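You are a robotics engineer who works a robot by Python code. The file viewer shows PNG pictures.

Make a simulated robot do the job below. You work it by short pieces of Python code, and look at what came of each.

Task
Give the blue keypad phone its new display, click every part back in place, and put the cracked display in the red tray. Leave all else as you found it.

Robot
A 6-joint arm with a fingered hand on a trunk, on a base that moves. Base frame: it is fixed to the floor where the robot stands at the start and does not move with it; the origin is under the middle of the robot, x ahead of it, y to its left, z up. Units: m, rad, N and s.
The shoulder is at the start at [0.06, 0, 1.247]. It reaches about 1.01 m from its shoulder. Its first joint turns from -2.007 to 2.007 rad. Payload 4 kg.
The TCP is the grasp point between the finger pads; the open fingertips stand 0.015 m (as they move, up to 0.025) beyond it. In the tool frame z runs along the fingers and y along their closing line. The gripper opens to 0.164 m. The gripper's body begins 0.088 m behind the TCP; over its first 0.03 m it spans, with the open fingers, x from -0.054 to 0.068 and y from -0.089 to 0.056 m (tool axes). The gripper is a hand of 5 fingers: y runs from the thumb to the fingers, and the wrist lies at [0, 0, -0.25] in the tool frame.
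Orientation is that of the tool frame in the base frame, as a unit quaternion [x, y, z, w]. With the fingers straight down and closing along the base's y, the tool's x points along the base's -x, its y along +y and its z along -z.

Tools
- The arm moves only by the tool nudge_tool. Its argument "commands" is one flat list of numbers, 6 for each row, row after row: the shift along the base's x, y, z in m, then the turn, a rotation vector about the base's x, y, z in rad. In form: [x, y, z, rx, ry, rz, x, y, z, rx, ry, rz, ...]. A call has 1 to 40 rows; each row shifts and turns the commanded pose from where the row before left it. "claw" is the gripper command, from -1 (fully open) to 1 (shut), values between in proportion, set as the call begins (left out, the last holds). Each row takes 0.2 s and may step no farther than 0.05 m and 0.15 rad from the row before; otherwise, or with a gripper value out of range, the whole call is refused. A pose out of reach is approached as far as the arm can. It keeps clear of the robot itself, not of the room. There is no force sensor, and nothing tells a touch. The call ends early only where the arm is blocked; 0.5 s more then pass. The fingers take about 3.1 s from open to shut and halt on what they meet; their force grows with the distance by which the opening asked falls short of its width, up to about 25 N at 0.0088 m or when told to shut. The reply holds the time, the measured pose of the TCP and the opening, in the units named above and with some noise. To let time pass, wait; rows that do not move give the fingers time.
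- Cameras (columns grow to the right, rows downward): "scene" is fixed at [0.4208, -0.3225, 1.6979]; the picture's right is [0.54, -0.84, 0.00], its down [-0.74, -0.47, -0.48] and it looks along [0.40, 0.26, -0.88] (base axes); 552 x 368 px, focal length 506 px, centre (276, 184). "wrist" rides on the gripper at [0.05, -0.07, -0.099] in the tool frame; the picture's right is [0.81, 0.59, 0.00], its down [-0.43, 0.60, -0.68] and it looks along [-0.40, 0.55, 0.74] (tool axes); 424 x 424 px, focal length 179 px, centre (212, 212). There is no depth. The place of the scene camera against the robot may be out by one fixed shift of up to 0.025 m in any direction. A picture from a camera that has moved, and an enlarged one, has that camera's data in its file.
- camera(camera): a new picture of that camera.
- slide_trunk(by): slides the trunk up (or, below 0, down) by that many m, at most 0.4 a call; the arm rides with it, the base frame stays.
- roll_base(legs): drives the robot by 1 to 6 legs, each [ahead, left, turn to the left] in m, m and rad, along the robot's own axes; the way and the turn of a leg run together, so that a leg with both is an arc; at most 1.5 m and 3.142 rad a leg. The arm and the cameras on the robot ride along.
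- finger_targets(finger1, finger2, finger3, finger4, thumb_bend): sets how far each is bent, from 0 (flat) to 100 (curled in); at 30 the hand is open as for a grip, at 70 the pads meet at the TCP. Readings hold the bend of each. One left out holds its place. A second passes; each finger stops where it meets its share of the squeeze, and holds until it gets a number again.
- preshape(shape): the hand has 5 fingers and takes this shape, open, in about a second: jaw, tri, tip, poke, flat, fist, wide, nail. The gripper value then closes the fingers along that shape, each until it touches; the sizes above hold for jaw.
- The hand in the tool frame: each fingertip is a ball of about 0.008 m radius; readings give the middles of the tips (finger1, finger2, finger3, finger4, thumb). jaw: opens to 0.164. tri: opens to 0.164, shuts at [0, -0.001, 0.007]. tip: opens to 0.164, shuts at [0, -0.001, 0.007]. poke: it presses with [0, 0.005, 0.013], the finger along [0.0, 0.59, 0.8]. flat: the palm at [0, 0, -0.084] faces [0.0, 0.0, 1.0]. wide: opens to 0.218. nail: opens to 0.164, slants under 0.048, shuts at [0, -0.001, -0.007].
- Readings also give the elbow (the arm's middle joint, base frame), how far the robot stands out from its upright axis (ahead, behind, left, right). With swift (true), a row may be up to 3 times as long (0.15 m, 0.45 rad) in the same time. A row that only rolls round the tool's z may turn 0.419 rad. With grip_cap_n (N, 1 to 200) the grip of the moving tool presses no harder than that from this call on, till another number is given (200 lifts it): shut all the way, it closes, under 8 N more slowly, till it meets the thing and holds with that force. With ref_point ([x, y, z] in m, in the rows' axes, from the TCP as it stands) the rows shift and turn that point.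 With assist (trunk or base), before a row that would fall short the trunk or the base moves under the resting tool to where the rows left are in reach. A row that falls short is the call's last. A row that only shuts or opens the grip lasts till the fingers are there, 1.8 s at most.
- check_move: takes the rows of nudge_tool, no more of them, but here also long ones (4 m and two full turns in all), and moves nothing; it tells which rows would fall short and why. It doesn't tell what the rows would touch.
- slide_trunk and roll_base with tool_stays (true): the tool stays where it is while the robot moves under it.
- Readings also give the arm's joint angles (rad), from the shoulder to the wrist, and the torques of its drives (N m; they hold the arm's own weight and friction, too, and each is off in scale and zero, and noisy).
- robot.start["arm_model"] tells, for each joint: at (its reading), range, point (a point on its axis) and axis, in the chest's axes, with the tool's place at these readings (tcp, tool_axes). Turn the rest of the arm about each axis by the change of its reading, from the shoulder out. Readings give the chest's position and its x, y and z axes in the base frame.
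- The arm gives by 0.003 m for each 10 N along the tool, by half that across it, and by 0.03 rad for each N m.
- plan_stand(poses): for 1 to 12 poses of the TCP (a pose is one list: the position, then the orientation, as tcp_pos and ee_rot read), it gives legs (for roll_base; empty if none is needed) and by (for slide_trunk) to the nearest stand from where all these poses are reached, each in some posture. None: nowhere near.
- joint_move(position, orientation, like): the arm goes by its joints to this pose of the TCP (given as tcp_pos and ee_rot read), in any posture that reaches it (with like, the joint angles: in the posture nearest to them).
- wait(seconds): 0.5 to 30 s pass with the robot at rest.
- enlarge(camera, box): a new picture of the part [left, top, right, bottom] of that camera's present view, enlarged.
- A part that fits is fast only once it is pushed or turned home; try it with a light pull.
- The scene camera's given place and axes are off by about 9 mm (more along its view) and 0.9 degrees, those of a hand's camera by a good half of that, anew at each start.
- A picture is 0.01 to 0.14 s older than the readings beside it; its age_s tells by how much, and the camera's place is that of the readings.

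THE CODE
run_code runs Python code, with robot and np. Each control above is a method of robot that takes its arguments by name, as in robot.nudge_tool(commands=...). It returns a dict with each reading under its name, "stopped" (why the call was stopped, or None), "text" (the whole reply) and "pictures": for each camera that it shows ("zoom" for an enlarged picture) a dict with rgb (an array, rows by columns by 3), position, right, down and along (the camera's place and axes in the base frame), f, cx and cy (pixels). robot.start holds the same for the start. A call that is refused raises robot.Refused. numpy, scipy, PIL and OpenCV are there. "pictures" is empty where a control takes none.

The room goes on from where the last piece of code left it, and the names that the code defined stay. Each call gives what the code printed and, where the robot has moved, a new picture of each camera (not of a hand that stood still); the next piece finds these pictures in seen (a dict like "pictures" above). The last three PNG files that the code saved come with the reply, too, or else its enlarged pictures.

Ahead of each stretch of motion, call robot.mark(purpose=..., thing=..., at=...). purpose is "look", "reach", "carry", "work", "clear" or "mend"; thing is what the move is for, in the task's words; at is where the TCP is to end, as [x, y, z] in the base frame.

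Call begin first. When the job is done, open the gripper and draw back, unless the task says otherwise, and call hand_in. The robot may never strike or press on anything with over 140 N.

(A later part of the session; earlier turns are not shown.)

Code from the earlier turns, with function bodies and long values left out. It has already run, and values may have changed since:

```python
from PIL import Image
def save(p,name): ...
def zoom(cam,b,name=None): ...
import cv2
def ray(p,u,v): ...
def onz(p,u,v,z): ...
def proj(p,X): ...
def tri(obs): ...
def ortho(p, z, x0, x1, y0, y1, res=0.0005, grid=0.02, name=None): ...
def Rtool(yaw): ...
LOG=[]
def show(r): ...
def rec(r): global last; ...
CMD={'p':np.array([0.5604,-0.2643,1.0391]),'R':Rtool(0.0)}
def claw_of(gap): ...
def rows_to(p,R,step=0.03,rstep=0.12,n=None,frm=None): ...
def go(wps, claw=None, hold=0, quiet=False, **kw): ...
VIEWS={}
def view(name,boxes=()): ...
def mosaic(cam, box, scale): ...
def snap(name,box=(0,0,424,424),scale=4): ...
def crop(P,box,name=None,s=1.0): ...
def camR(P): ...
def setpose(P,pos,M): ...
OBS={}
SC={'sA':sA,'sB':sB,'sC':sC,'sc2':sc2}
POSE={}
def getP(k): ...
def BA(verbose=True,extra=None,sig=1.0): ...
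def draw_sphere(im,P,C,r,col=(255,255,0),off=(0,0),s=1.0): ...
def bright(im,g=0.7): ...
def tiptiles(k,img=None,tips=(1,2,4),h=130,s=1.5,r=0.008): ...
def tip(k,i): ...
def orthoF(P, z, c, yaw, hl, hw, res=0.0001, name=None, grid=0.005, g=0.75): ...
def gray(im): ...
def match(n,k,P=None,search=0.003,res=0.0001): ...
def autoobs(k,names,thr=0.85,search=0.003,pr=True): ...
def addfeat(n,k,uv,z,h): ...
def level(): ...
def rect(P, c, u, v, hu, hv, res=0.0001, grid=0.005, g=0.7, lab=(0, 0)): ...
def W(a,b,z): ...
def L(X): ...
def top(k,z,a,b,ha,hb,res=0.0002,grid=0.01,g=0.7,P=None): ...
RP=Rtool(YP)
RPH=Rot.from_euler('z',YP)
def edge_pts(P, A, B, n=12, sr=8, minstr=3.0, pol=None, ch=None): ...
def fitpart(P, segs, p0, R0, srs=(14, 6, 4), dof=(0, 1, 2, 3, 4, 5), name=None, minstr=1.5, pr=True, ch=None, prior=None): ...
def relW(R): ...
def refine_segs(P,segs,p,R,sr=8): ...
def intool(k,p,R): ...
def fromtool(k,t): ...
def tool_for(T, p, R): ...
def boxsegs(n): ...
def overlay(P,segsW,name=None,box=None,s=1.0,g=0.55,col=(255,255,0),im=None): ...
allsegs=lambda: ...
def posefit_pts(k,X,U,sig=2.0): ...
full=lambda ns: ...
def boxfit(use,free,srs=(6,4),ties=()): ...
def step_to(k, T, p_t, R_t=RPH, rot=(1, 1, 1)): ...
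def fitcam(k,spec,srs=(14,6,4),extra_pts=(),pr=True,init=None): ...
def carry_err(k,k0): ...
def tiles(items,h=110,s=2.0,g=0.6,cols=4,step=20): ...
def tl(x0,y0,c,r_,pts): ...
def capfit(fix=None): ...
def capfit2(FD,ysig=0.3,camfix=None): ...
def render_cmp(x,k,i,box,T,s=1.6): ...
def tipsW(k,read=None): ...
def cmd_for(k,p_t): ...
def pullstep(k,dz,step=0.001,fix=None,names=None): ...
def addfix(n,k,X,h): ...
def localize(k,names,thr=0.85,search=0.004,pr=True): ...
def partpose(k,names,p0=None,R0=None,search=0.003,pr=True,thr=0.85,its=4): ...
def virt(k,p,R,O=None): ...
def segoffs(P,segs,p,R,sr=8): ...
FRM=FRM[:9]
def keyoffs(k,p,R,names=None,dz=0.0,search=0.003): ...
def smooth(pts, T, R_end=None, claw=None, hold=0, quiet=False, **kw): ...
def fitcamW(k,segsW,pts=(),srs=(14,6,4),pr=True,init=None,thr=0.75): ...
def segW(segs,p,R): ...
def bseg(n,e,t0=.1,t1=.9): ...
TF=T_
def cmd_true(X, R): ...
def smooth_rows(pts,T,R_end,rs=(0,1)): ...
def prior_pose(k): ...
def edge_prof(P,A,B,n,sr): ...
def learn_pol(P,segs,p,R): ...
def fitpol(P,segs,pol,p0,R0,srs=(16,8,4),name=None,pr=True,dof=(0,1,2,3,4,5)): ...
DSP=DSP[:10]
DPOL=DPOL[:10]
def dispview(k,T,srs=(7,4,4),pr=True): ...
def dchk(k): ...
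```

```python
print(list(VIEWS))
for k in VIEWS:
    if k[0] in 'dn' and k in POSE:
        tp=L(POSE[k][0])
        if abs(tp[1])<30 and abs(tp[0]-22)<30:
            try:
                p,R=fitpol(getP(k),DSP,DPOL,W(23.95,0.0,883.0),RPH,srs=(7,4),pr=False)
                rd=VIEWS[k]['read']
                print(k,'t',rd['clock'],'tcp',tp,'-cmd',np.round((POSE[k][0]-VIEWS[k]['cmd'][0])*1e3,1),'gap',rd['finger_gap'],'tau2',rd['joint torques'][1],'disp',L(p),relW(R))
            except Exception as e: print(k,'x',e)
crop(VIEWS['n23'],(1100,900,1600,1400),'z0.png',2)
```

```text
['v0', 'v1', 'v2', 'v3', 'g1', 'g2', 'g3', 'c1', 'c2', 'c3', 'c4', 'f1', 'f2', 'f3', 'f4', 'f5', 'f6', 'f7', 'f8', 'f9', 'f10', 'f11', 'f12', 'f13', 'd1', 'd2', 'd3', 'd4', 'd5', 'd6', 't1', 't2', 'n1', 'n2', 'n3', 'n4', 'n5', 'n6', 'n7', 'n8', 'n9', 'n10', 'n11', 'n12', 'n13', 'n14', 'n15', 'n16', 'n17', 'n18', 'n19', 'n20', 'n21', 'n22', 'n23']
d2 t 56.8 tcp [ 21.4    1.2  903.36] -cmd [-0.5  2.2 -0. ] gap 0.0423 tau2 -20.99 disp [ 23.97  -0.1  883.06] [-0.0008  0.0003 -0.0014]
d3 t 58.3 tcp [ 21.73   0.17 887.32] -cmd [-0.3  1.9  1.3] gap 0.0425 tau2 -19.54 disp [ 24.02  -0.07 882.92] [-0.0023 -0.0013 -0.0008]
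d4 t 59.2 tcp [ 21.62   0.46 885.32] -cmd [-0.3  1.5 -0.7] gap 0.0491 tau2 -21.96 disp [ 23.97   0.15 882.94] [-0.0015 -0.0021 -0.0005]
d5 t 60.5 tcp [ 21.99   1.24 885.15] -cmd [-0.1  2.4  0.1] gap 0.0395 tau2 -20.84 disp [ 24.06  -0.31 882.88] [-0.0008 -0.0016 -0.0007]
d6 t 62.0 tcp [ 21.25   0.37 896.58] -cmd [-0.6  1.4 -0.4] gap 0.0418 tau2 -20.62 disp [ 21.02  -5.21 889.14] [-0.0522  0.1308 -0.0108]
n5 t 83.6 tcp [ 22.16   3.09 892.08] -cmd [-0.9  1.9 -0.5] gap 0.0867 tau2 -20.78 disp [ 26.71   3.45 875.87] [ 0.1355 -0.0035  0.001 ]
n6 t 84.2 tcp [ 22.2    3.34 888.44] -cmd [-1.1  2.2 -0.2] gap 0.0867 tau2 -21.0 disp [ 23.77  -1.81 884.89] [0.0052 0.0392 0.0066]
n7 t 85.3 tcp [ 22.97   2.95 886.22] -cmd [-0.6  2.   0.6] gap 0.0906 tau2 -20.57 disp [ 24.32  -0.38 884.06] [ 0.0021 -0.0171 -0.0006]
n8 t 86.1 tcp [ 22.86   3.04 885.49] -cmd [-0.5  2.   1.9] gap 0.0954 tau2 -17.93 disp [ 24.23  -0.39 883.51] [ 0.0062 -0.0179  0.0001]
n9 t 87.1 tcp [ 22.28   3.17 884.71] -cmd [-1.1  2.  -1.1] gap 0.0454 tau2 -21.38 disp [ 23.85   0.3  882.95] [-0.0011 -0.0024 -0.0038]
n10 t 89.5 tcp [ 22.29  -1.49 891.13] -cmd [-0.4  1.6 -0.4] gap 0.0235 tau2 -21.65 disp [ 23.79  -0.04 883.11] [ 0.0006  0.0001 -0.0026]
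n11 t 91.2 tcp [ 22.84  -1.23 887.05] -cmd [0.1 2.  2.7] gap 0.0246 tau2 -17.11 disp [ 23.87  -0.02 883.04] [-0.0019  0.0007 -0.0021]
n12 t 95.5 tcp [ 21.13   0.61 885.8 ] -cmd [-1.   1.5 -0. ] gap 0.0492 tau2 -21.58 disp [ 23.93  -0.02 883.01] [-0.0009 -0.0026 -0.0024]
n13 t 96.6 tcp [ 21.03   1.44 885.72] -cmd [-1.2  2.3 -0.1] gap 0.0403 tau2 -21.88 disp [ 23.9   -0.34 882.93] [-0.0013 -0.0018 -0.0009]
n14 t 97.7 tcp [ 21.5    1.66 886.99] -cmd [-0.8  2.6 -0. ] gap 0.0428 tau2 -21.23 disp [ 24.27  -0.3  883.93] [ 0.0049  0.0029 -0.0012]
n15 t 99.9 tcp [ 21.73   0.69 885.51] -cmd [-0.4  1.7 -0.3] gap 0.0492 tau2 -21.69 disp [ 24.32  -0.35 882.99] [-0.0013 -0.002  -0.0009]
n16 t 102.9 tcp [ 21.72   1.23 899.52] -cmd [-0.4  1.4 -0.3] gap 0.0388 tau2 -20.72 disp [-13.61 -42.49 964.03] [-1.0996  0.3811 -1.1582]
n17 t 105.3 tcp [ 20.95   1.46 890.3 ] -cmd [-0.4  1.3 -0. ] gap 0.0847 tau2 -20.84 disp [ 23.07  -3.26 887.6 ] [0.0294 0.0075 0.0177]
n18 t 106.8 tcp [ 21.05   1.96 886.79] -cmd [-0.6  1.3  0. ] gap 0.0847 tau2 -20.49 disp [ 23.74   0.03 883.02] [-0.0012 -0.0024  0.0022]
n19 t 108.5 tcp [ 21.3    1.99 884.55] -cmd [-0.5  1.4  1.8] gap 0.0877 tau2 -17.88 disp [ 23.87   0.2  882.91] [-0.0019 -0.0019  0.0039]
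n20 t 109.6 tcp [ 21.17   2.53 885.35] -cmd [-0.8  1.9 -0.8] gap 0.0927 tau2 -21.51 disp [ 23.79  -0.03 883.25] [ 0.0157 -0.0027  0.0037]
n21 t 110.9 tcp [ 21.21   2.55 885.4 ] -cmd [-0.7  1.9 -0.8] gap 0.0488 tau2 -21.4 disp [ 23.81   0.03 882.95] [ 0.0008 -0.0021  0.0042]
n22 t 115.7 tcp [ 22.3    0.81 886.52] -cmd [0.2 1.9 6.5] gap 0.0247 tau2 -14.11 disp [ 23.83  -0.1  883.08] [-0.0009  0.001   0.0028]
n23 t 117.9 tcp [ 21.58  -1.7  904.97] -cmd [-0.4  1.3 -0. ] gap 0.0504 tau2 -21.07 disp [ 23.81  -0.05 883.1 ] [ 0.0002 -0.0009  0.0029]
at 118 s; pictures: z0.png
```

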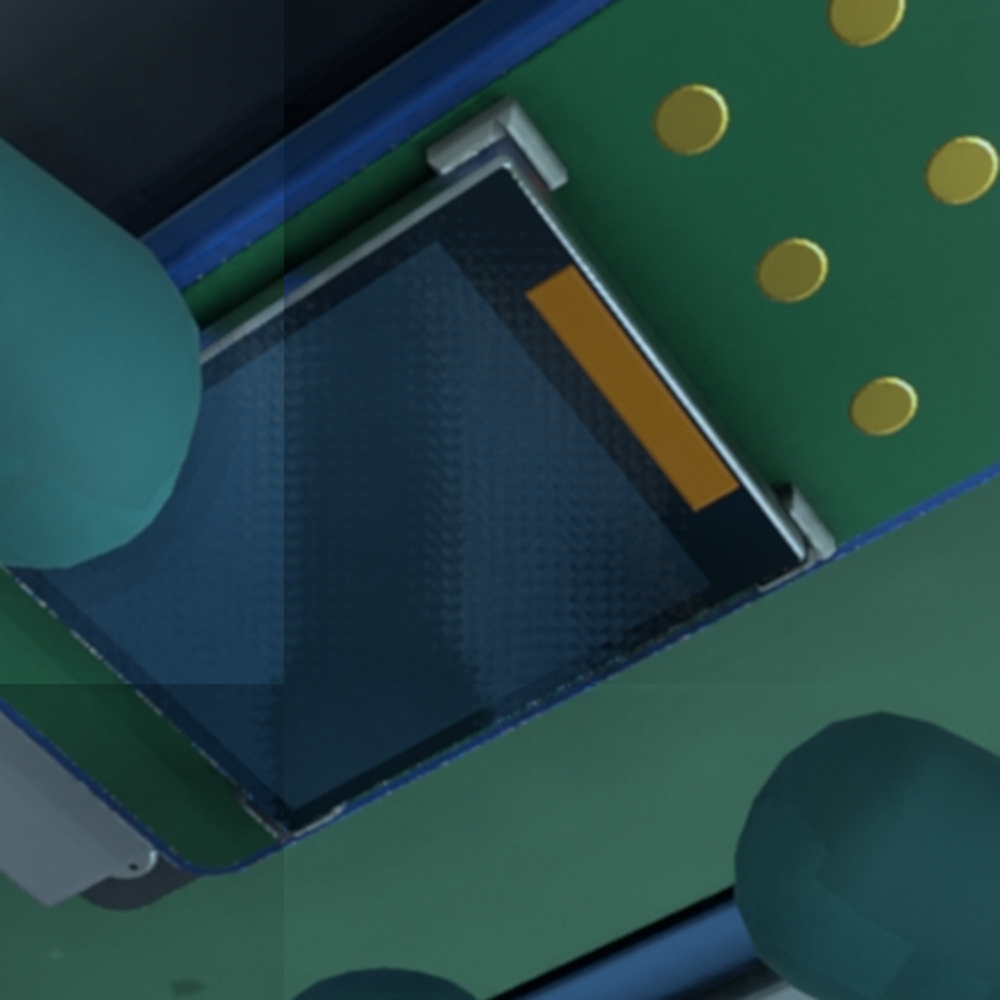

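```python
for k in VIEWS:
    if k[0] in 'gcf' and k in POSE:
        rd=VIEWS[k]['read']
        print(k,'t',rd['clock'],'tcp',L(POSE[k][0]),'cmd',L(VIEWS[k]['cmd'][0]),'gap',rd['finger_gap'],'tau',rd['joint torques'][1],rd['joint torques'][3],'bend',rd['bend'])
print()
for r in LOG:
    try: print(r['clock'],L(np.array(r['tcp_pos'])),r['finger_gap'],r['joint torques'][1],r['joint torques'][3])
    except Exception as e: print('x',e)
crop(VIEWS['n23'],(1100,900,1200,1000),'z0.png',1)
```

```text
g1 t 11.6 tcp [ -0.66   3.23 893.17] cmd [  0.03   2.68 892.43] gap 0.0472 tau -19.3 -5.35 bend [15.0, 63.0, 64.0, 13.0, 51.0]
g2 t 17.8 tcp [ -0.39   3.19 893.22] cmd [  0.03   2.68 893.63] gap 0.0503 tau -20.41 -5.21 bend [8.0, 59.0, 60.0, 12.0, 56.0]
g3 t 20.1 tcp [ -0.26   3.27 907.86] cmd [  0.03   2.68 907.63] gap 0.0502 tau -19.41 -5.66 bend [24.0, 60.0, 60.0, 20.0, 56.0]
c1 t 23.4 tcp [  -1.14 -279.11  885.39] cmd [  -3.43 -280.3   886.44] gap 0.0506 tau -25.41 -6.47 bend [27.0, 60.0, 60.0, 20.0, 56.0]
c2 t 24.1 tcp [  -4.86 -279.81  881.42] cmd [  -6.25 -280.68  881.39] gap 0.0506 tau -24.81 -6.73 bend [27.0, 60.0, 60.0, 20.0, 56.0]
c3 t 25.4 tcp [  -4.41 -279.39  872.88] cmd [  -5.54 -280.42  873.04] gap 0.0498 tau -24.29 -6.97 bend [27.0, 60.0, 60.0, 20.0, 56.0]
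c4 t 27.1 tcp [  -4.41 -279.51  872.6 ] cmd [  -5.54 -280.42  873.04] gap 0.0752 tau -25.18 -7.12 bend [0.0, 52.0, 52.0, 8.0, 52.0]
f1 t 30.1 tcp [ -9.88 -58.35 931.77] cmd [-10. -60. 932.] gap 0.0748 tau -19.65 -6.18 bend [0.0, 52.0, 52.0, 8.0, 52.0]
f2 t 31.0 tcp [  6.04   4.95 913.99] cmd [  6.   3. 914.] gap 0.0748 tau -19.75 -5.5 bend [0.0, 52.0, 52.0, 8.0, 52.0]
f3 t 33.7 tcp [ 18.7    0.32 895.84] cmd [ 18.96  -1.55 895.81] gap 0.049 tau -21.22 -5.16 bend [9.0, 59.0, 59.0, 9.0, 58.0]
f4 t 35.2 tcp [ 19.13   1.   900.46] cmd [ 18.96  -1.55 899.81] gap 0.0445 tau -19.58 -4.34 bend [24.0, 62.0, 62.0, 21.0, 60.0]
f5 t 39.3 tcp [ 18.57   0.35 900.01] cmd [ 18.96  -1.55 899.81] gap 0.0509 tau -20.99 -5.77 bend [3.0, 61.0, 61.0, 0.0, 51.0]
f6 t 40.5 tcp [ 21.41   0.98 888.92] cmd [ 21.09  -0.93 889.54] gap 0.0506 tau -21.56 -5.54 bend [0.0, 61.0, 61.0, 0.0, 51.0]
f7 t 41.6 tcp [ 21.46   0.44 888.49] cmd [ 21.09  -0.93 889.54] gap 0.0463 tau -22.0 -5.02 bend [10.0, 63.0, 64.0, 12.0, 52.0]
f8 t 42.7 tcp [ 20.57   1.94 892.86] cmd [ 21.09  -0.93 892.54] gap 0.0465 tau -20.7 -5.93 bend [17.0, 63.0, 64.0, 15.0, 52.0]
f9 t 43.8 tcp [ 21.53  -0.75 892.48] cmd [ 21.69  -2.43 892.57] gap 0.0465 tau -21.01 -5.98 bend [26.0, 64.0, 64.0, 23.0, 52.0]
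f10 t 44.8 tcp [ 21.58  -0.66 892.45] cmd [ 21.69  -2.43 892.57] gap 0.0894 tau -21.58 -5.56 bend [14.0, 63.0, 64.0, 16.0, 52.0]
f11 t 49.4 tcp [  12.55 -193.83  875.76] cmd [  12.   -194.31  876.41] gap 0.0919 tau -23.78 -7.06 bend [12.0, 64.0, 64.0, 15.0, 53.0]
f12 t 50.8 tcp [  13.08 -192.63  868.25] cmd [  12.45 -193.39  868.84] gap 0.0919 tau -23.57 -6.01 bend [12.0, 63.0, 64.0, 15.0, 53.0]
f13 t 52.1 tcp [  13.33 -192.24  868.2 ] cmd [  12.45 -193.39  868.84] gap 0.0503 tau -24.13 -6.14 bend [10.0, 61.0, 61.0, 12.0, 52.0]

2.0 [-164.59 -236.87 1039.1 ] 0.1642 -15.75 -7.69
2.9 [-165.01 -236.89 1039.1 ] 0.1642 -16.12 -7.3
5.2 [ -55.65 -190.8   989.2 ] 0.0998 -19.47 -7.29
6.8 [-14.6  -67.27 954.8 ] 0.0751 -19.3 -6.56
8.7 [  1.09   4.97 913.5 ] 0.0751 -20.69 -5.47
9.7 [  0.35   2.67 892.4 ] 0.0751 -20.3 -5.51
11.6 [ -0.65   2.76 893.8 ] 0.0472 -19.3 -5.35
12.5 [  0.2    4.02 891.8 ] 0.1567 -20.91 -4.85
13.6 [  0.1    4.04 892.3 ] 0.1479 -20.05 -5.42
17.8 [  0.33   2.57 893.  ] 0.0503 -20.41 -5.21
20.1 [  0.09   3.43 908.6 ] 0.0502 -19.41 -5.66
23.4 [  -2.58 -278.88  885.1 ] 0.0506 -25.41 -6.47
24.1 [  -6.02 -279.35  881.8 ] 0.0506 -24.81 -6.73
25.4 [  -5.75 -278.99  872.5 ] 0.0498 -24.29 -6.97
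27.1 [  -5.87 -279.07  872.1 ] 0.0752 -25.18 -7.12
30.1 [ -9.36 -58.39 931.6 ] 0.0748 -19.65 -6.18
31.0 [  6.16   4.32 913.6 ] 0.0748 -19.75 -5.5
32.0 [ 17.9    0.78 896.4 ] 0.0748 -20.5 -5.89
33.7 [ 17.98   0.66 896.2 ] 0.049 -21.22 -5.16
35.2 [ 19.19   1.15 899.7 ] 0.0445 -19.58 -4.34
36.1 [ 18.75  -0.09 900.9 ] 0.1544 -21.33 -5.41
39.3 [ 18.93   0.28 901.  ] 0.0509 -20.99 -5.77
40.5 [ 21.4    2.05 888.5 ] 0.0506 -21.56 -5.54
41.6 [ 21.5    1.52 888.  ] 0.0463 -22.0 -5.02
42.7 [ 22.12   2.12 891.7 ] 0.0465 -20.7 -5.93
43.8 [ 20.85  -1.4  892.5 ] 0.0465 -21.01 -5.98
44.8 [ 20.87  -1.31 892.5 ] 0.0894 -21.58 -5.56
49.4 [  12.67 -194.95  876.2 ] 0.0919 -23.78 -7.06
50.8 [  11.92 -192.98  869.1 ] 0.0919 -23.57 -6.01
52.1 [  11.98 -193.19  869.2 ] 0.0503 -24.13 -6.14
53.3 [  12.67 -192.81  880.5 ] 0.0568 -23.62 -6.56
55.4 [ 14.83 -53.7  921.3 ] 0.0416 -20.79 -6.34
56.8 [ 21.61   1.   903.6 ] 0.0423 -20.99 -5.69
58.3 [ 21.62  -0.02 887.2 ] 0.0425 -19.54 -4.21
59.2 [ 21.64   0.07 884.2 ] 0.0491 -21.96 -5.49
60.5 [ 22.21   0.98 884.9 ] 0.0395 -20.84 -4.89
62.0 [ 20.11   0.06 896.2 ] 0.0418 -20.62 -5.36
63.0 [ 20.26   0.33 896.1 ] 0.0833 -21.18 -5.53
67.7 [ 117.05 -170.91  883.8 ] 0.0846 -26.52 -7.45
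69.0 [ 117.04 -169.89  870.2 ] 0.0846 -26.96 -7.51
70.5 [ 117.12 -170.01  870.6 ] 0.0497 -26.82 -7.56
75.5 [ -76.06 -123.23  879.1 ] 0.049 -19.5 -4.77
76.6 [ -73.72 -123.26  865.1 ] 0.049 -20.23 -4.83
77.9 [ -73.82 -123.25  865.3 ] 0.0438 -19.84 -4.37
79.1 [ -75.25 -123.28  882.8 ] 0.0434 -20.19 -4.53
80.1 [ -75.2  -122.99  882.5 ] 0.0854 -19.37 -4.99
83.6 [ 21.58   1.41 892.4 ] 0.0867 -20.78 -5.43
84.2 [ 23.69   2.84 888.1 ] 0.0867 -21.0 -5.75
85.3 [ 23.01   1.95 884.4 ] 0.0906 -20.57 -5.17
86.1 [ 23.37   1.17 886.2 ] 0.0954 -17.93 -3.3
87.1 [ 20.8    2.67 884.1 ] 0.0454 -21.38 -5.53
88.0 [ 22.79   2.4  894.2 ] 0.0483 -20.68 -5.8
89.5 [ 22.36  -2.   890.8 ] 0.0235 -21.65 -5.27
91.2 [ 23.38  -3.1  886.3 ] 0.0246 -17.11 -4.76
92.3 [ 23.38  -3.61 886.5 ] 0.0241 -16.14 -3.52
93.4 [ 22.17  -0.33 892.2 ] 0.0238 -21.52 -5.11
95.5 [ 21.42   0.01 885.4 ] 0.0492 -21.58 -5.78
96.6 [ 22.21   0.98 885.5 ] 0.0403 -21.88 -5.62
97.7 [ 22.49   1.34 887.6 ] 0.0428 -21.23 -5.57
98.3 [ 21.02   1.11 884.8 ] 0.0425 -20.91 -5.95
99.9 [ 22.23  -0.04 886.2 ] 0.0492 -21.69 -5.41
101.6 [ 21.72   1.08 886.8 ] 0.0392 -20.13 -5.11
102.9 [ 21.83   1.67 898.5 ] 0.0388 -20.72 -5.95
103.9 [ 21.93   1.65 898.3 ] 0.0824 -21.29 -5.55
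105.3 [ 21.03   1.72 890.1 ] 0.0847 -20.84 -5.26
106.8 [ 20.21   1.16 886.5 ] 0.0847 -20.49 -4.71
108.5 [ 21.29   1.46 883.9 ] 0.0877 -17.88 -3.9
109.6 [ 21.03   1.72 884.6 ] 0.0927 -21.51 -5.01
110.9 [ 21.13   1.7  884.5 ] 0.0488 -21.4 -5.46
111.7 [ 21.1    0.99 893.8 ] 0.0492 -21.32 -5.67
113.8 [ 21.19  -0.15 890.4 ] 0.0239 -21.04 -5.53
115.7 [ 22.61   0.4  886.7 ] 0.0247 -14.11 -2.32
116.8 [ 22.23   1.08 890.7 ] 0.0232 -20.22 -4.8
117.9 [ 21.36  -1.91 905.9 ] 0.0504 -21.07 -5.6
at 118 s; pictures: z0.png
```

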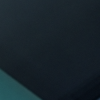

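```python
robot.mark(purpose='work',thing='new display',at=[float(x) for x in W(21.7,1.3,886.2)])
r=go([(W(22.0,-0.3,893),RP,0.006),(W(22.0,-0.3,886.3),RP,0.0035)],claw=claw_of(0.047),quiet=True,grip_cap_n=25)
dchk('n24')
r=go([],claw=claw_of(0.036),hold=4,grip_cap_n=1.5)
dchk('n25')
crop(VIEWS['n25'],(800,850,1800,1600),'z0.png',1.2)
```

```text
n24 tcp [ 21.21   1.07 886.09] [-1.03  1.2  -0.21]
[[  5.75  29.6  889.45]
 [ 42.75  29.25 889.81]
 [ 23.77 -28.12 889.65]]
  display [ 23.86   0.04 882.99] [-0.     -0.002   0.0034]
t 120.6 tcp [0.699, 0.0042, 0.8859] rot [-0.092, 0.996, 0.0, -0.001] gap 0.0405 stopped None
 tips [[0.1102, -0.0355, -0.0082], [0.0169, 0.0245, -0.0086], [-0.0167, 0.0233, -0.0073], [-0.1078, -0.0349, -0.006], [0.0002, -0.028, -0.007]] bend [7.0, 65.0, 65.0, 9.0, 54.0]
 q [-0.007, 0.737, 0.0, 1.946, -0.003, 0.461, -1.745] tau [0.36, -20.91, -0.56, -5.64, -0.04, 0.09, 0.1] chest [0.1604, 0.001, 1.2467] base [0.1594, 0.001, 0.001]
 cmd [0.7002 0.0029 0.8863] err mm [-1.2  1.3 -0.4] rot err [-0.0002  0.002  -0.0025]
n25 tcp [ 21.31   0.83 886.43] [-0.89  0.98  0.13]
[[  6.75  28.16 890.67]
 [ 40.35  26.9  889.37]
 [ 23.36 -24.37 889.19]]
  display [ 23.88   0.29 883.14] [ 0.0069 -0.0027 -0.0018]
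at 121 s; pictures: scene, wrist, z0.png
```

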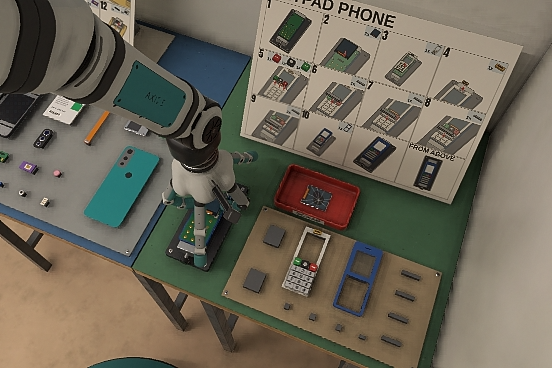

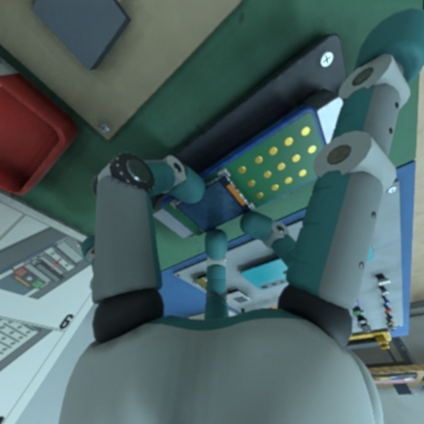

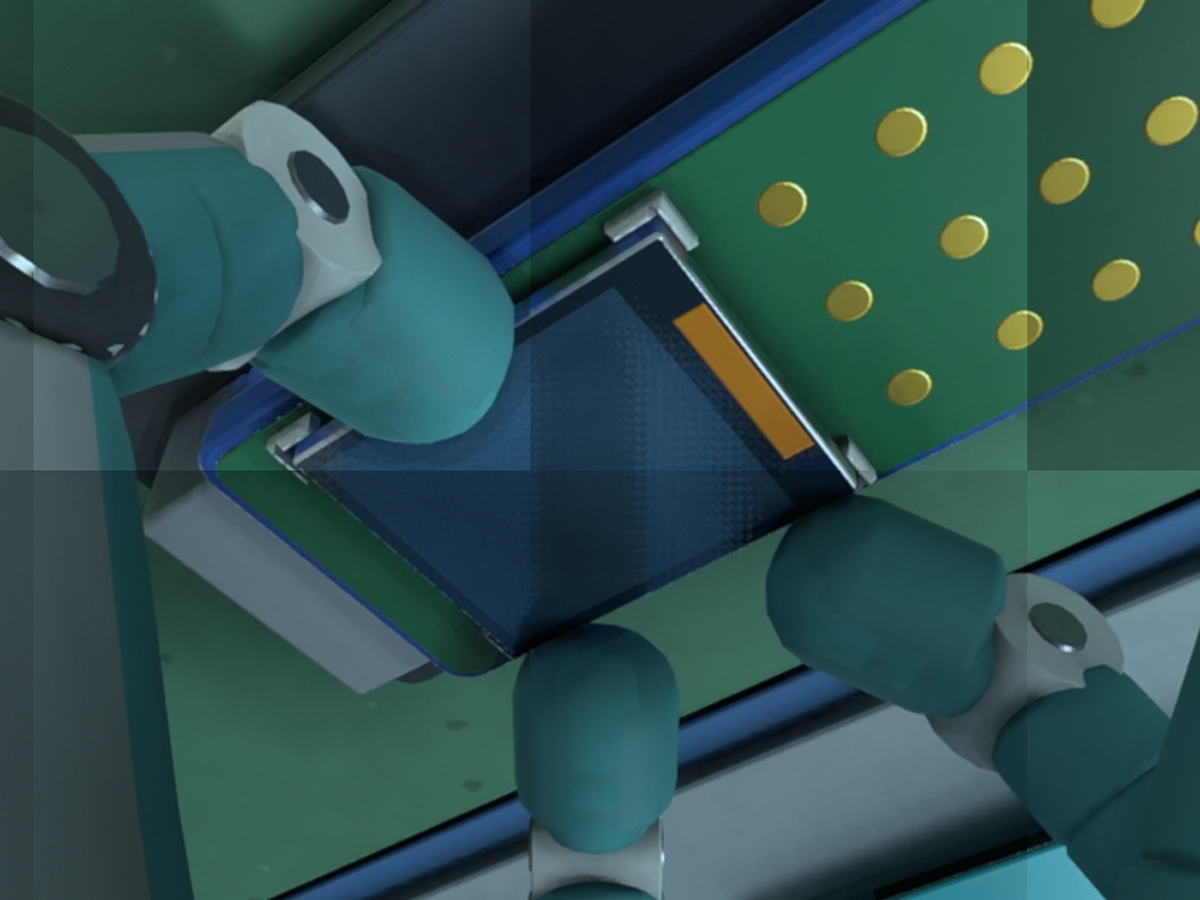

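```python
r=go([(CMD['p']+np.array([0,0,0.0015]),None,0.0005)],hold=1)
dchk('n26')
crop(VIEWS['n26'],(800,850,1800,1600),'z0.png',1.2)
```

```text
t 121.5 tcp [0.6995, 0.0058, 0.8872] rot [-0.092, 0.996, 0.0, -0.001] gap 0.0404 stopped None
 tips [[0.1083, -0.0353, -0.0073], [0.0167, 0.0237, -0.0067], [-0.0167, 0.0233, -0.0073], [-0.1074, -0.0352, -0.0054], [0.0002, -0.028, -0.007]] bend [10.0, 65.0, 65.0, 10.0, 54.0]
 q [-0.007, 0.733, 0.0, 1.946, -0.003, 0.463, -1.745] tau [0.06, -21.26, -0.33, -5.48, -0.04, 0.04, 0.12] chest [0.1605, 0.001, 1.2467] base [0.1594, 0.001, 0.001]
 cmd [0.7002 0.0029 0.8878] err mm [-0.7  2.9 -0.6] rot err [-0.0002  0.002  -0.0025]
n26 tcp [ 21.43   0.93 887.51] [-0.79  1.1  -0.29]
[[  7.06  27.45 889.85]
 [ 40.46  27.01 890.44]
 [ 23.5  -24.27 890.27]]
  display [ 24.02   0.34 883.96] [ 0.0052 -0.0195 -0.0019]
at 122 s; pictures: scene, wrist, z0.png
```

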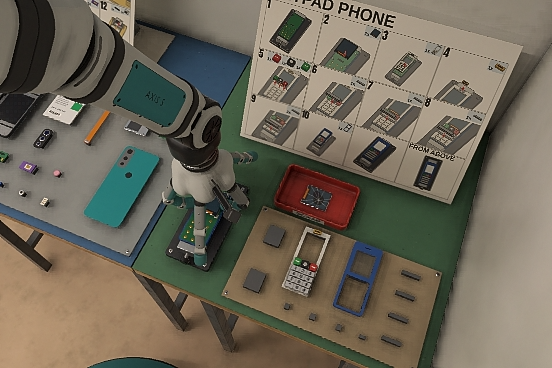

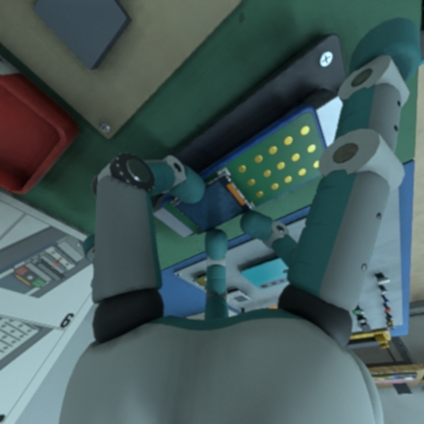

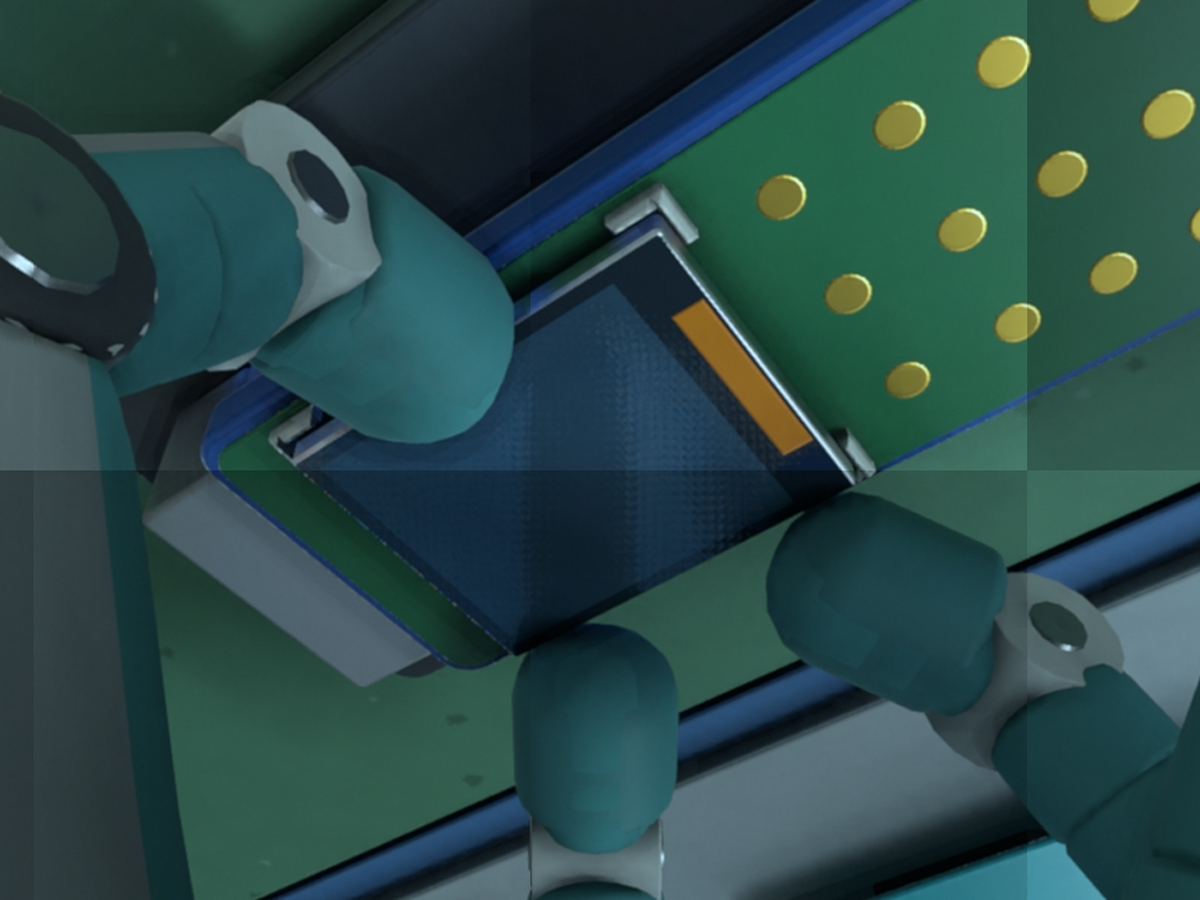

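```python
ims=[]
for k in ['d2','d4','n9','n12','n21','n24']:
    im=top(k,883,10,0,13,26,res=0.00008,grid=0.005,g=0.6); cv2.putText(im,k,(300,60),0,1,(255,255,0),2); ims.append(im)
Image.fromarray(np.vstack([np.hstack(ims[0:2]),np.hstack(ims[2:4]),np.hstack(ims[4:6])])).save('z0.png')
P=mosaic('scene',(236,0,526,210),6); SC['post2']=P
Image.fromarray(P['rgb']).save('z1.png')
```

```text
at 122 s; pictures: z0.png, z1.png
```

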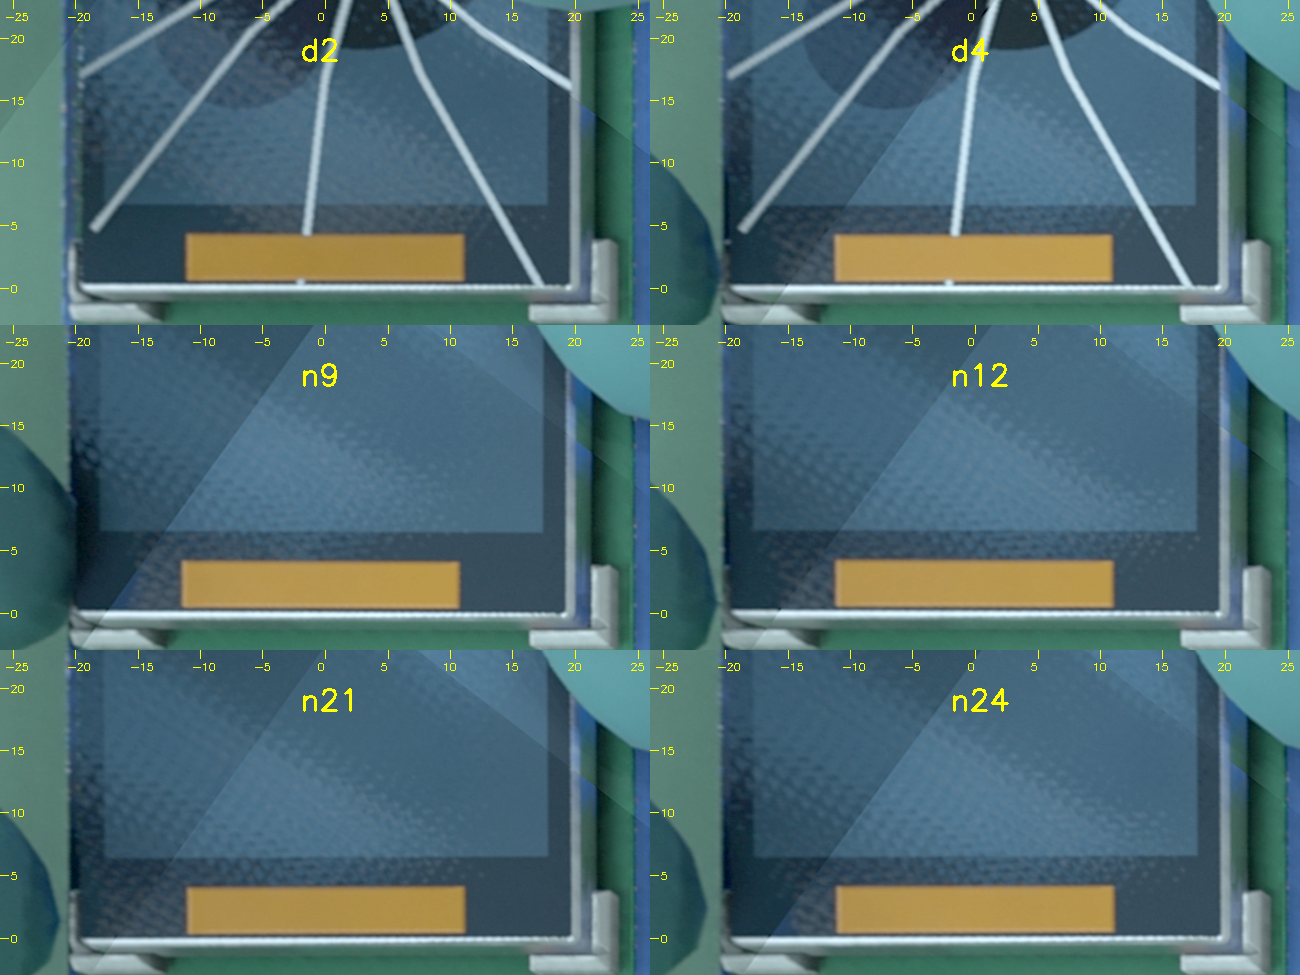

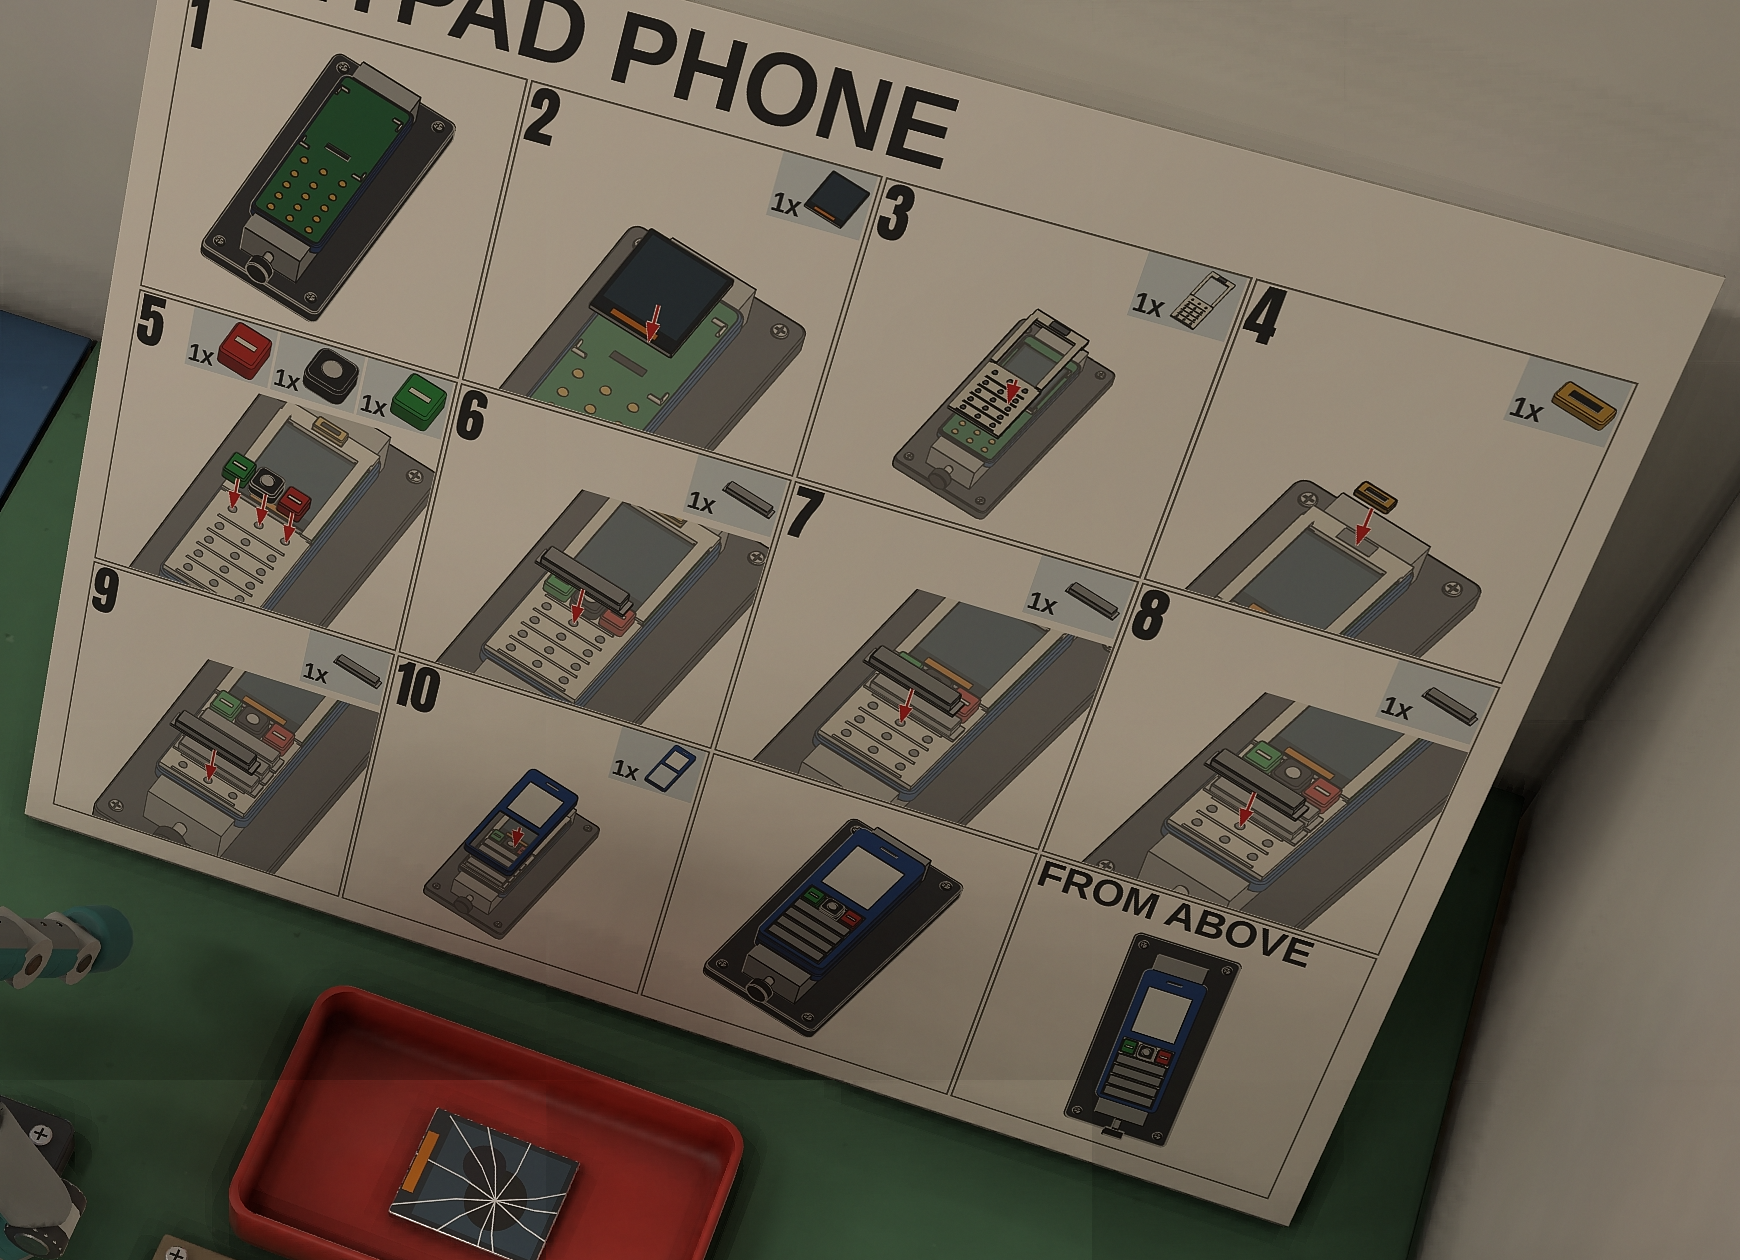

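```python
from scipy.ndimage import map_coordinates
def strip(k,z=883.0):
    P=getP(k); res=0.04
    im=top(k,z,2.5,0,5,15,res=res*1e-3,grid=0,g=1).astype(float)
    f=im[...,0]-im[...,2]   # orange
    H,W_=f.shape; A=2.5+5-(np.arange(H)+0.5)*res; B=15-(np.arange(W_)+0.5)*res
    def edge(prof,X,lo,hi):
        m=(X>=lo)&(X<=hi); p=prof[m];x=X[m]; g=np.abs(np.gradient(p)); g=np.maximum(g-0.25*g.max(),0); return (g*x).sum()/g.sum()
    rows=(A>1.5)&(A<3.3)
    bl=edge(f[rows].mean(0),B,10,12.3); br=edge(f[rows].mean(0),B,-12.3,-10)
    aa=[]
    for b0 in (8,-8):
        c=np.abs(B-b0)<2; aa.append(edge(f[:,c].mean(1),A,3.3,5.6))
    return (bl+br)/2,bl-br,np.mean(aa),-(aa[0]-aa[1])/16
def brk(k,k0='d4',z=882.3):
    res=0.04e-3
    T=gray(top(k0,z,-0.5,-21,2.6,3.0,res=res,grid=0,g=1)); I=gray(top(k,z,-0.5,-21,3.3,3.7,res=res,grid=0,g=1))
    m=cv2.matchTemplate(I,T,cv2.TM_CCOEFF_NORMED); i,j=np.unravel_index(np.argmax(m),m.shape)
    return -(i-(m.shape[0]-1)/2)*0.04,-(j-(m.shape[1]-1)/2)*0.04,m[i,j]
for k in ['d2','d3','d4','d5','n9','n10','n11','n12','n13','n15','n18','n19','n20','n21','n22','n23','n24','n25']:
    print(k,'b,len,a,yaw',np.round(strip(k),4),'brk',np.round(brk(k),2))
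crop(VIEWS['n23'],(1100,900,1200,1000),'z0.png',1)
```

```text
d2 b,len,a,yaw [-0.0179 22.2069  4.2405 -0.0033] brk [ 0.02 -0.06  0.97]
d3 b,len,a,yaw [-0.1089 22.1458  4.2291 -0.0002] brk [ 0.02 -0.06  0.97]
d4 b,len,a,yaw [ 0.1058 22.1425  4.1912 -0.0001] brk [-0.02  0.02  1.  ]
d5 b,len,a,yaw [-0.3853 22.1392  4.2568 -0.001 ] brk [-0.02 -0.1   0.89]
n9 b,len,a,yaw [ 0.3417 22.1634  4.0691 -0.0036] brk [-0.02  0.06  0.96]
n10 b,len,a,yaw [ 0.0773 22.1911  4.0742 -0.0028] brk [-0.02 -0.06  0.98]
n11 b,len,a,yaw [ 0.0423 22.1324  4.1348 -0.0027] brk [-0.02 -0.02  0.99]
n12 b,len,a,yaw [ 0.0388 22.179   4.1527 -0.0042] brk [-0.02 -0.06  0.99]
n13 b,len,a,yaw [-0.3641 22.1597  4.1041 -0.0019] brk [-0.02 -0.14  0.88]
n15 b,len,a,yaw [-0.3432 22.1629  4.5559 -0.0017] brk [ 0.06 -0.1   0.88]
n18 b,len,a,yaw [-0.0087 22.1762  3.9842  0.0026] brk [-0.02 -0.1   0.96]
n19 b,len,a,yaw [ 0.0447 22.136   4.0744  0.0046] brk [-0.02 -0.02  0.99]
n20 b,len,a,yaw [ 0.061  22.4737  4.0968 -0.0009] brk [-0.02 -0.14  0.93]
n21 b,len,a,yaw [-0.0908 22.1977  4.0176  0.0036] brk [-0.02 -0.1   0.94]
n22 b,len,a,yaw [-0.1118 22.1659  4.0994  0.0027] brk [-0.02 -0.1   0.96]
n23 b,len,a,yaw [-0.0445 22.22    4.0914  0.0016] brk [ 0.02 -0.1   0.96]
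n24 b,len,a,yaw [-0.0453 22.1825  4.0927  0.0032] brk [-0.02 -0.1   0.97]
n25 b,len,a,yaw [ 0.4154 22.3256  4.1655 -0.004 ] brk [-0.02  0.02  0.96]
at 122 s; pictures: z0.png
```

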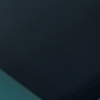

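```python
for k in ['f2','f3','f4','f5','f6','f7','f8','f9','f10']:
    P=getP(k)
    try:
        p0,R0=(W(0,0,885),RPH) if k<'f8' and k!='f10' else fromtool(k,TF)
        p,R=fitpart(P,FRM,p0,R0,srs=(8,5,4),pr=False)
        print(k,'tcp',L(POSE[k][0]),'frame',L(p),relW(R),'obs',list(OBS.get(k,{})))
        print('   keys vs base',keyoffs(k,W(0,0,885),RPH,names=['red','black','green','k2','k5','k8','k0','ear']))
    except Exception as e: print(k,'x',e)
ims=[]
for k in ['f3','f4','f6','f7']:
    im=top(k,885,0,0,68,30,res=0.00017,grid=0.01,g=0.7); cv2.putText(im,k,(150,60),0,1,(255,255,0),2); ims.append(im)
Image.fromarray(np.hstack(ims)).save('z0.png')
```

```text
f2 tcp [  6.04   4.95 913.99] frame [ -0.03  -0.02 885.01] [ 0.0009  0.0003 -0.0005] obs ['H1', 'red', 'green', 'black', 'crack', 'k1', 'k2', 'k3', 'k5', 'k6', 'k7', 'k9', 'k8', 'kh', 'k0', 'ks']
   keys vs base {'red': [0.0, 0.0, 1.0], 'black': [-0.02, -0.05, 0.99], 'green': [-0.01, -0.01, 0.99], 'k2': [0.01, -0.01, 0.99], 'k5': [0.0, 0.0, 1.0], 'k8': [-0.01, 0.01, 0.99], 'k0': [0.0, 0.01, 1.0], 'ear': [-0.01, -0.06, 1.0]}
f3 tcp [ 18.7    0.32 895.84] frame [ -0.     0.03 884.93] [-0.     -0.0013 -0.0001] obs ['crack', 'red', 'green', 'black', 'k1', 'k2', 'k3', 'k5', 'k6', 'k7', 'k9', 'k8', 'kh', 'k0']
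   keys vs base {'red': [0.01, 0.01, 1.0], 'black': [-0.02, -0.03, 0.99], 'green': [-0.05, -0.05, 0.96], 'k2': [0.01, 0.0, 0.97], 'k5': [-0.01, 0.0, 1.0], 'k8': [-0.02, 0.01, 0.99], 'k0': [-0.01, 0.0, 0.93], 'ear': [0.02, 0.02, 1.0]}
f4 tcp [ 19.13   1.   900.46] frame [  0.07  -0.15 885.22] [-0.0026  0.0019 -0.0101] obs ['H1', 'red', 'green', 'black', 'k1', 'k2', 'k3', 'k5', 'k6', 'k7', 'k9', 'k8', 'kh', 'k0']
   keys vs base {'red': [0.0, 0.0, 1.0], 'black': [-0.03, -0.04, 0.99], 'green': [-0.01, 0.02, 0.99], 'k2': [0.0, -0.02, 1.0], 'k5': [-0.01, 0.0, 1.0], 'k8': [-0.01, 0.02, 0.92], 'k0': [0.05, 0.0, 0.96], 'ear': [0.07, -0.02, 0.99]}
f5 tcp [ 18.57   0.35 900.01] frame [ -0.05   0.03 884.9 ] [-0.0001 -0.0039 -0.0116] obs ['H1', 'red', 'green', 'black', 'k1', 'k2', 'k3', 'k5', 'k6', 'k7', 'k9', 'k8', 'kh', 'k0']
   keys vs base {'red': [0.01, 0.0, 1.0], 'black': [-0.03, -0.07, 0.98], 'green': [0.0, 0.0, 0.99], 'k2': [0.01, -0.01, 1.0], 'k5': [0.0, 0.0, 1.0], 'k8': [0.0, 0.04, 0.88], 'k0': [0.0, 0.01, 1.0], 'ear': [0.05, 0.04, 0.99]}
f6 tcp [ 21.41   0.98 888.92] frame [ -0.03   0.07 884.85] [-0.0009 -0.0025 -0.0108] obs ['H1', 'crack', 'red', 'green', 'black', 'k1', 'k2', 'k3', 'k5', 'k7', 'k8', 'kh']
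   keys vs base {'red': [0.0, 0.02, 1.0], 'black': [-0.02, -0.04, 0.99], 'green': [-0.02, -0.02, 0.99], 'k2': [0.01, -0.01, 0.99], 'k5': [0.0, 0.0, 1.0], 'k8': [0.0, 0.01, 0.99], 'ear': [-0.02, 0.05, 0.99]}
f7 tcp [ 21.46   0.44 888.49] frame [ -0.07   0.07 884.82] [-0.0018 -0.0043 -0.0108] obs ['H1b', 'crack', 'red', 'green', 'black', 'k1', 'k2', 'k3', 'k5', 'k7', 'k8', 'kh']
   keys vs base {'red': [0.0, 0.02, 1.0], 'black': [-0.02, -0.03, 0.99], 'green': [-0.02, -0.01, 0.99], 'k2': [0.0, -0.01, 1.0], 'k5': [-0.01, 0.0, 1.0], 'k8': [0.01, 0.01, 0.99], 'ear': [0.03, 0.06, 0.96]}
f8 tcp [ 20.57   1.94 892.86] frame [ -0.8    1.6  888.86] [ 0.0199 -0.0144 -0.0052] obs ['H1b', 'M2b', 'D2']
   keys vs base {'red': [0.3, 2.5, 0.99], 'k5': [-0.52, 2.7, 0.98], 'k8': [-0.86, 2.44, 0.98], 'k0': [-1.14, 2.37, 0.76]}
f9 tcp [ 21.53  -0.75 892.48] frame [ -0.15  -1.   888.84] [ 0.0101 -0.0167 -0.0082] obs ['H1b', 'M2b', 'D2']
   keys vs base {'red': [1.23, -0.01, 0.99], 'black': [1.25, 0.89, 0.99], 'green': [1.28, 2.05, 0.99], 'k2': [0.74, 0.37, 0.98], 'k5': [0.45, 0.13, 0.98], 'k8': [0.1, -0.12, 0.98]}
f10 tcp [ 21.58  -0.66 892.45] frame [  0.23  -0.75 888.79] [ 0.0128 -0.0077 -0.0052] obs ['H1b', 'M2b', 'D2']
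   keys vs base {'red': [1.34, 0.24, 0.99], 'black': [1.35, 1.16, 0.99], 'green': [1.37, 2.34, 0.99], 'k2': [0.83, 0.67, 0.98], 'k5': [0.51, 0.46, 0.98], 'k8': [0.13, 0.24, 0.98], 'k0': [-0.24, 0.23, 0.98]}
at 122 s; pictures: z0.png
```

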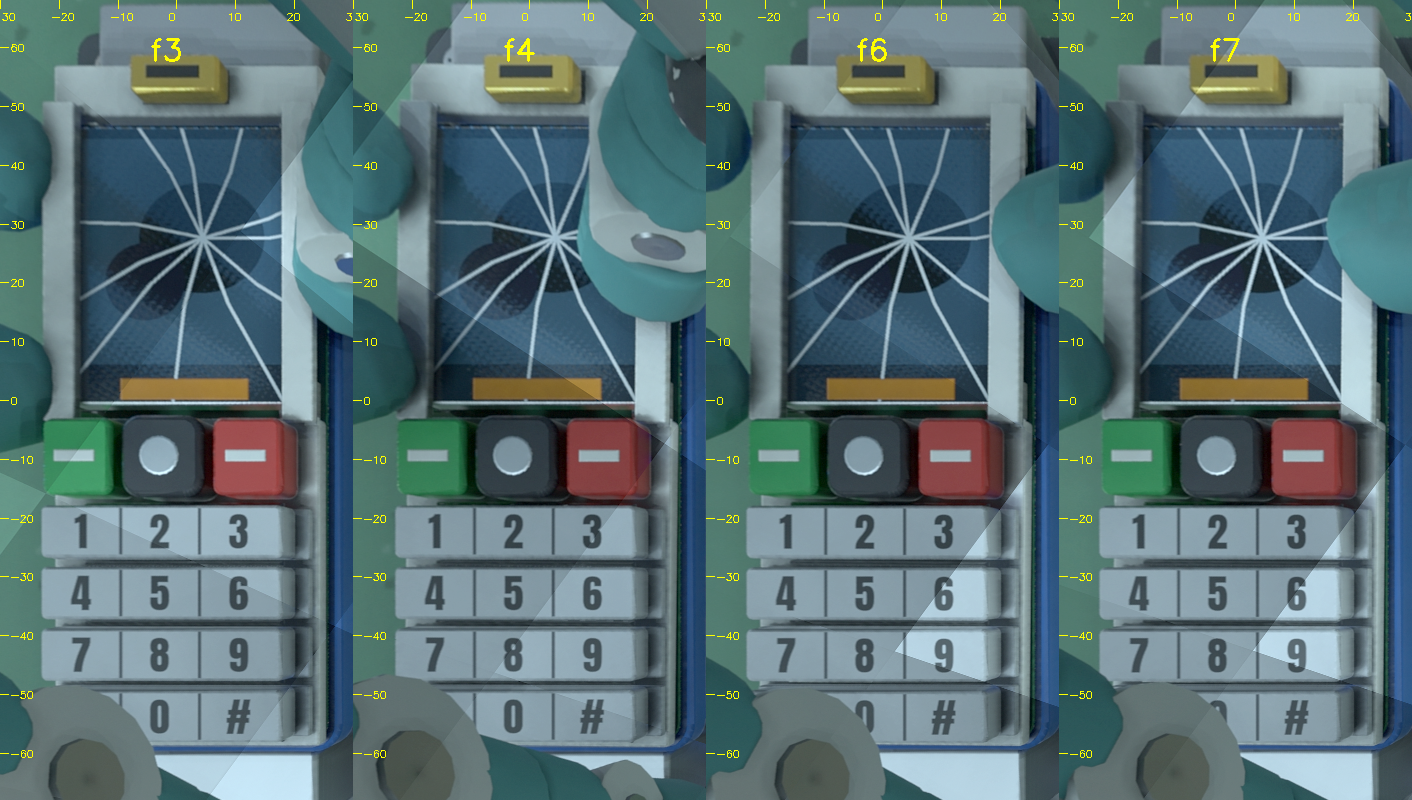

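```python
r=go([(CMD['p']+np.array([0,0,-0.0008]),None,0.0008)],claw=claw_of(0.046),hold=2,grip_cap_n=25)
dchk('n27'); print(np.round(strip('n27'),4),np.round(brk('n27'),2))
crop(VIEWS['n27'],(800,850,1800,1600),'z0.png',1.0)
```

```text
t 123.1 tcp [0.6994, 0.006, 0.8872] rot [-0.092, 0.996, 0.0, -0.001] gap 0.0472 stopped None
 tips [[0.1083, -0.0353, -0.0073], [0.0176, 0.0252, -0.0075], [-0.0172, 0.0255, -0.0066], [-0.1127, -0.0371, -0.011], [-0.0002, -0.0308, -0.0061]] bend [9.0, 63.0, 63.0, 0.0, 53.0]
 q [-0.007, 0.733, 0.0, 1.946, -0.003, 0.463, -1.745] tau [0.21, -21.5, -0.47, -5.42, -0.14, 0.0, 0.12] chest [0.1605, 0.0011, 1.2467] base [0.1594, 0.001, 0.001]
 cmd [0.7002 0.0029 0.887 ] err mm [-0.8  3.1  0.2] rot err [-0.0002  0.002  -0.0025]
n27 tcp [ 21.43   1.09 887.55] [-0.82  1.26  0.55]
[[  6.18  29.12 890.7 ]
 [ 40.98  29.37 889.78]
 [ 23.89 -26.91 889.41]]
  display [ 24.16   0.35 882.95] [ 0.0011 -0.0022 -0.0018]
[ 0.3445 22.1847  4.3727 -0.0031] [0.06 0.06 0.95]
at 123 s; pictures: scene, wrist, z0.png
```

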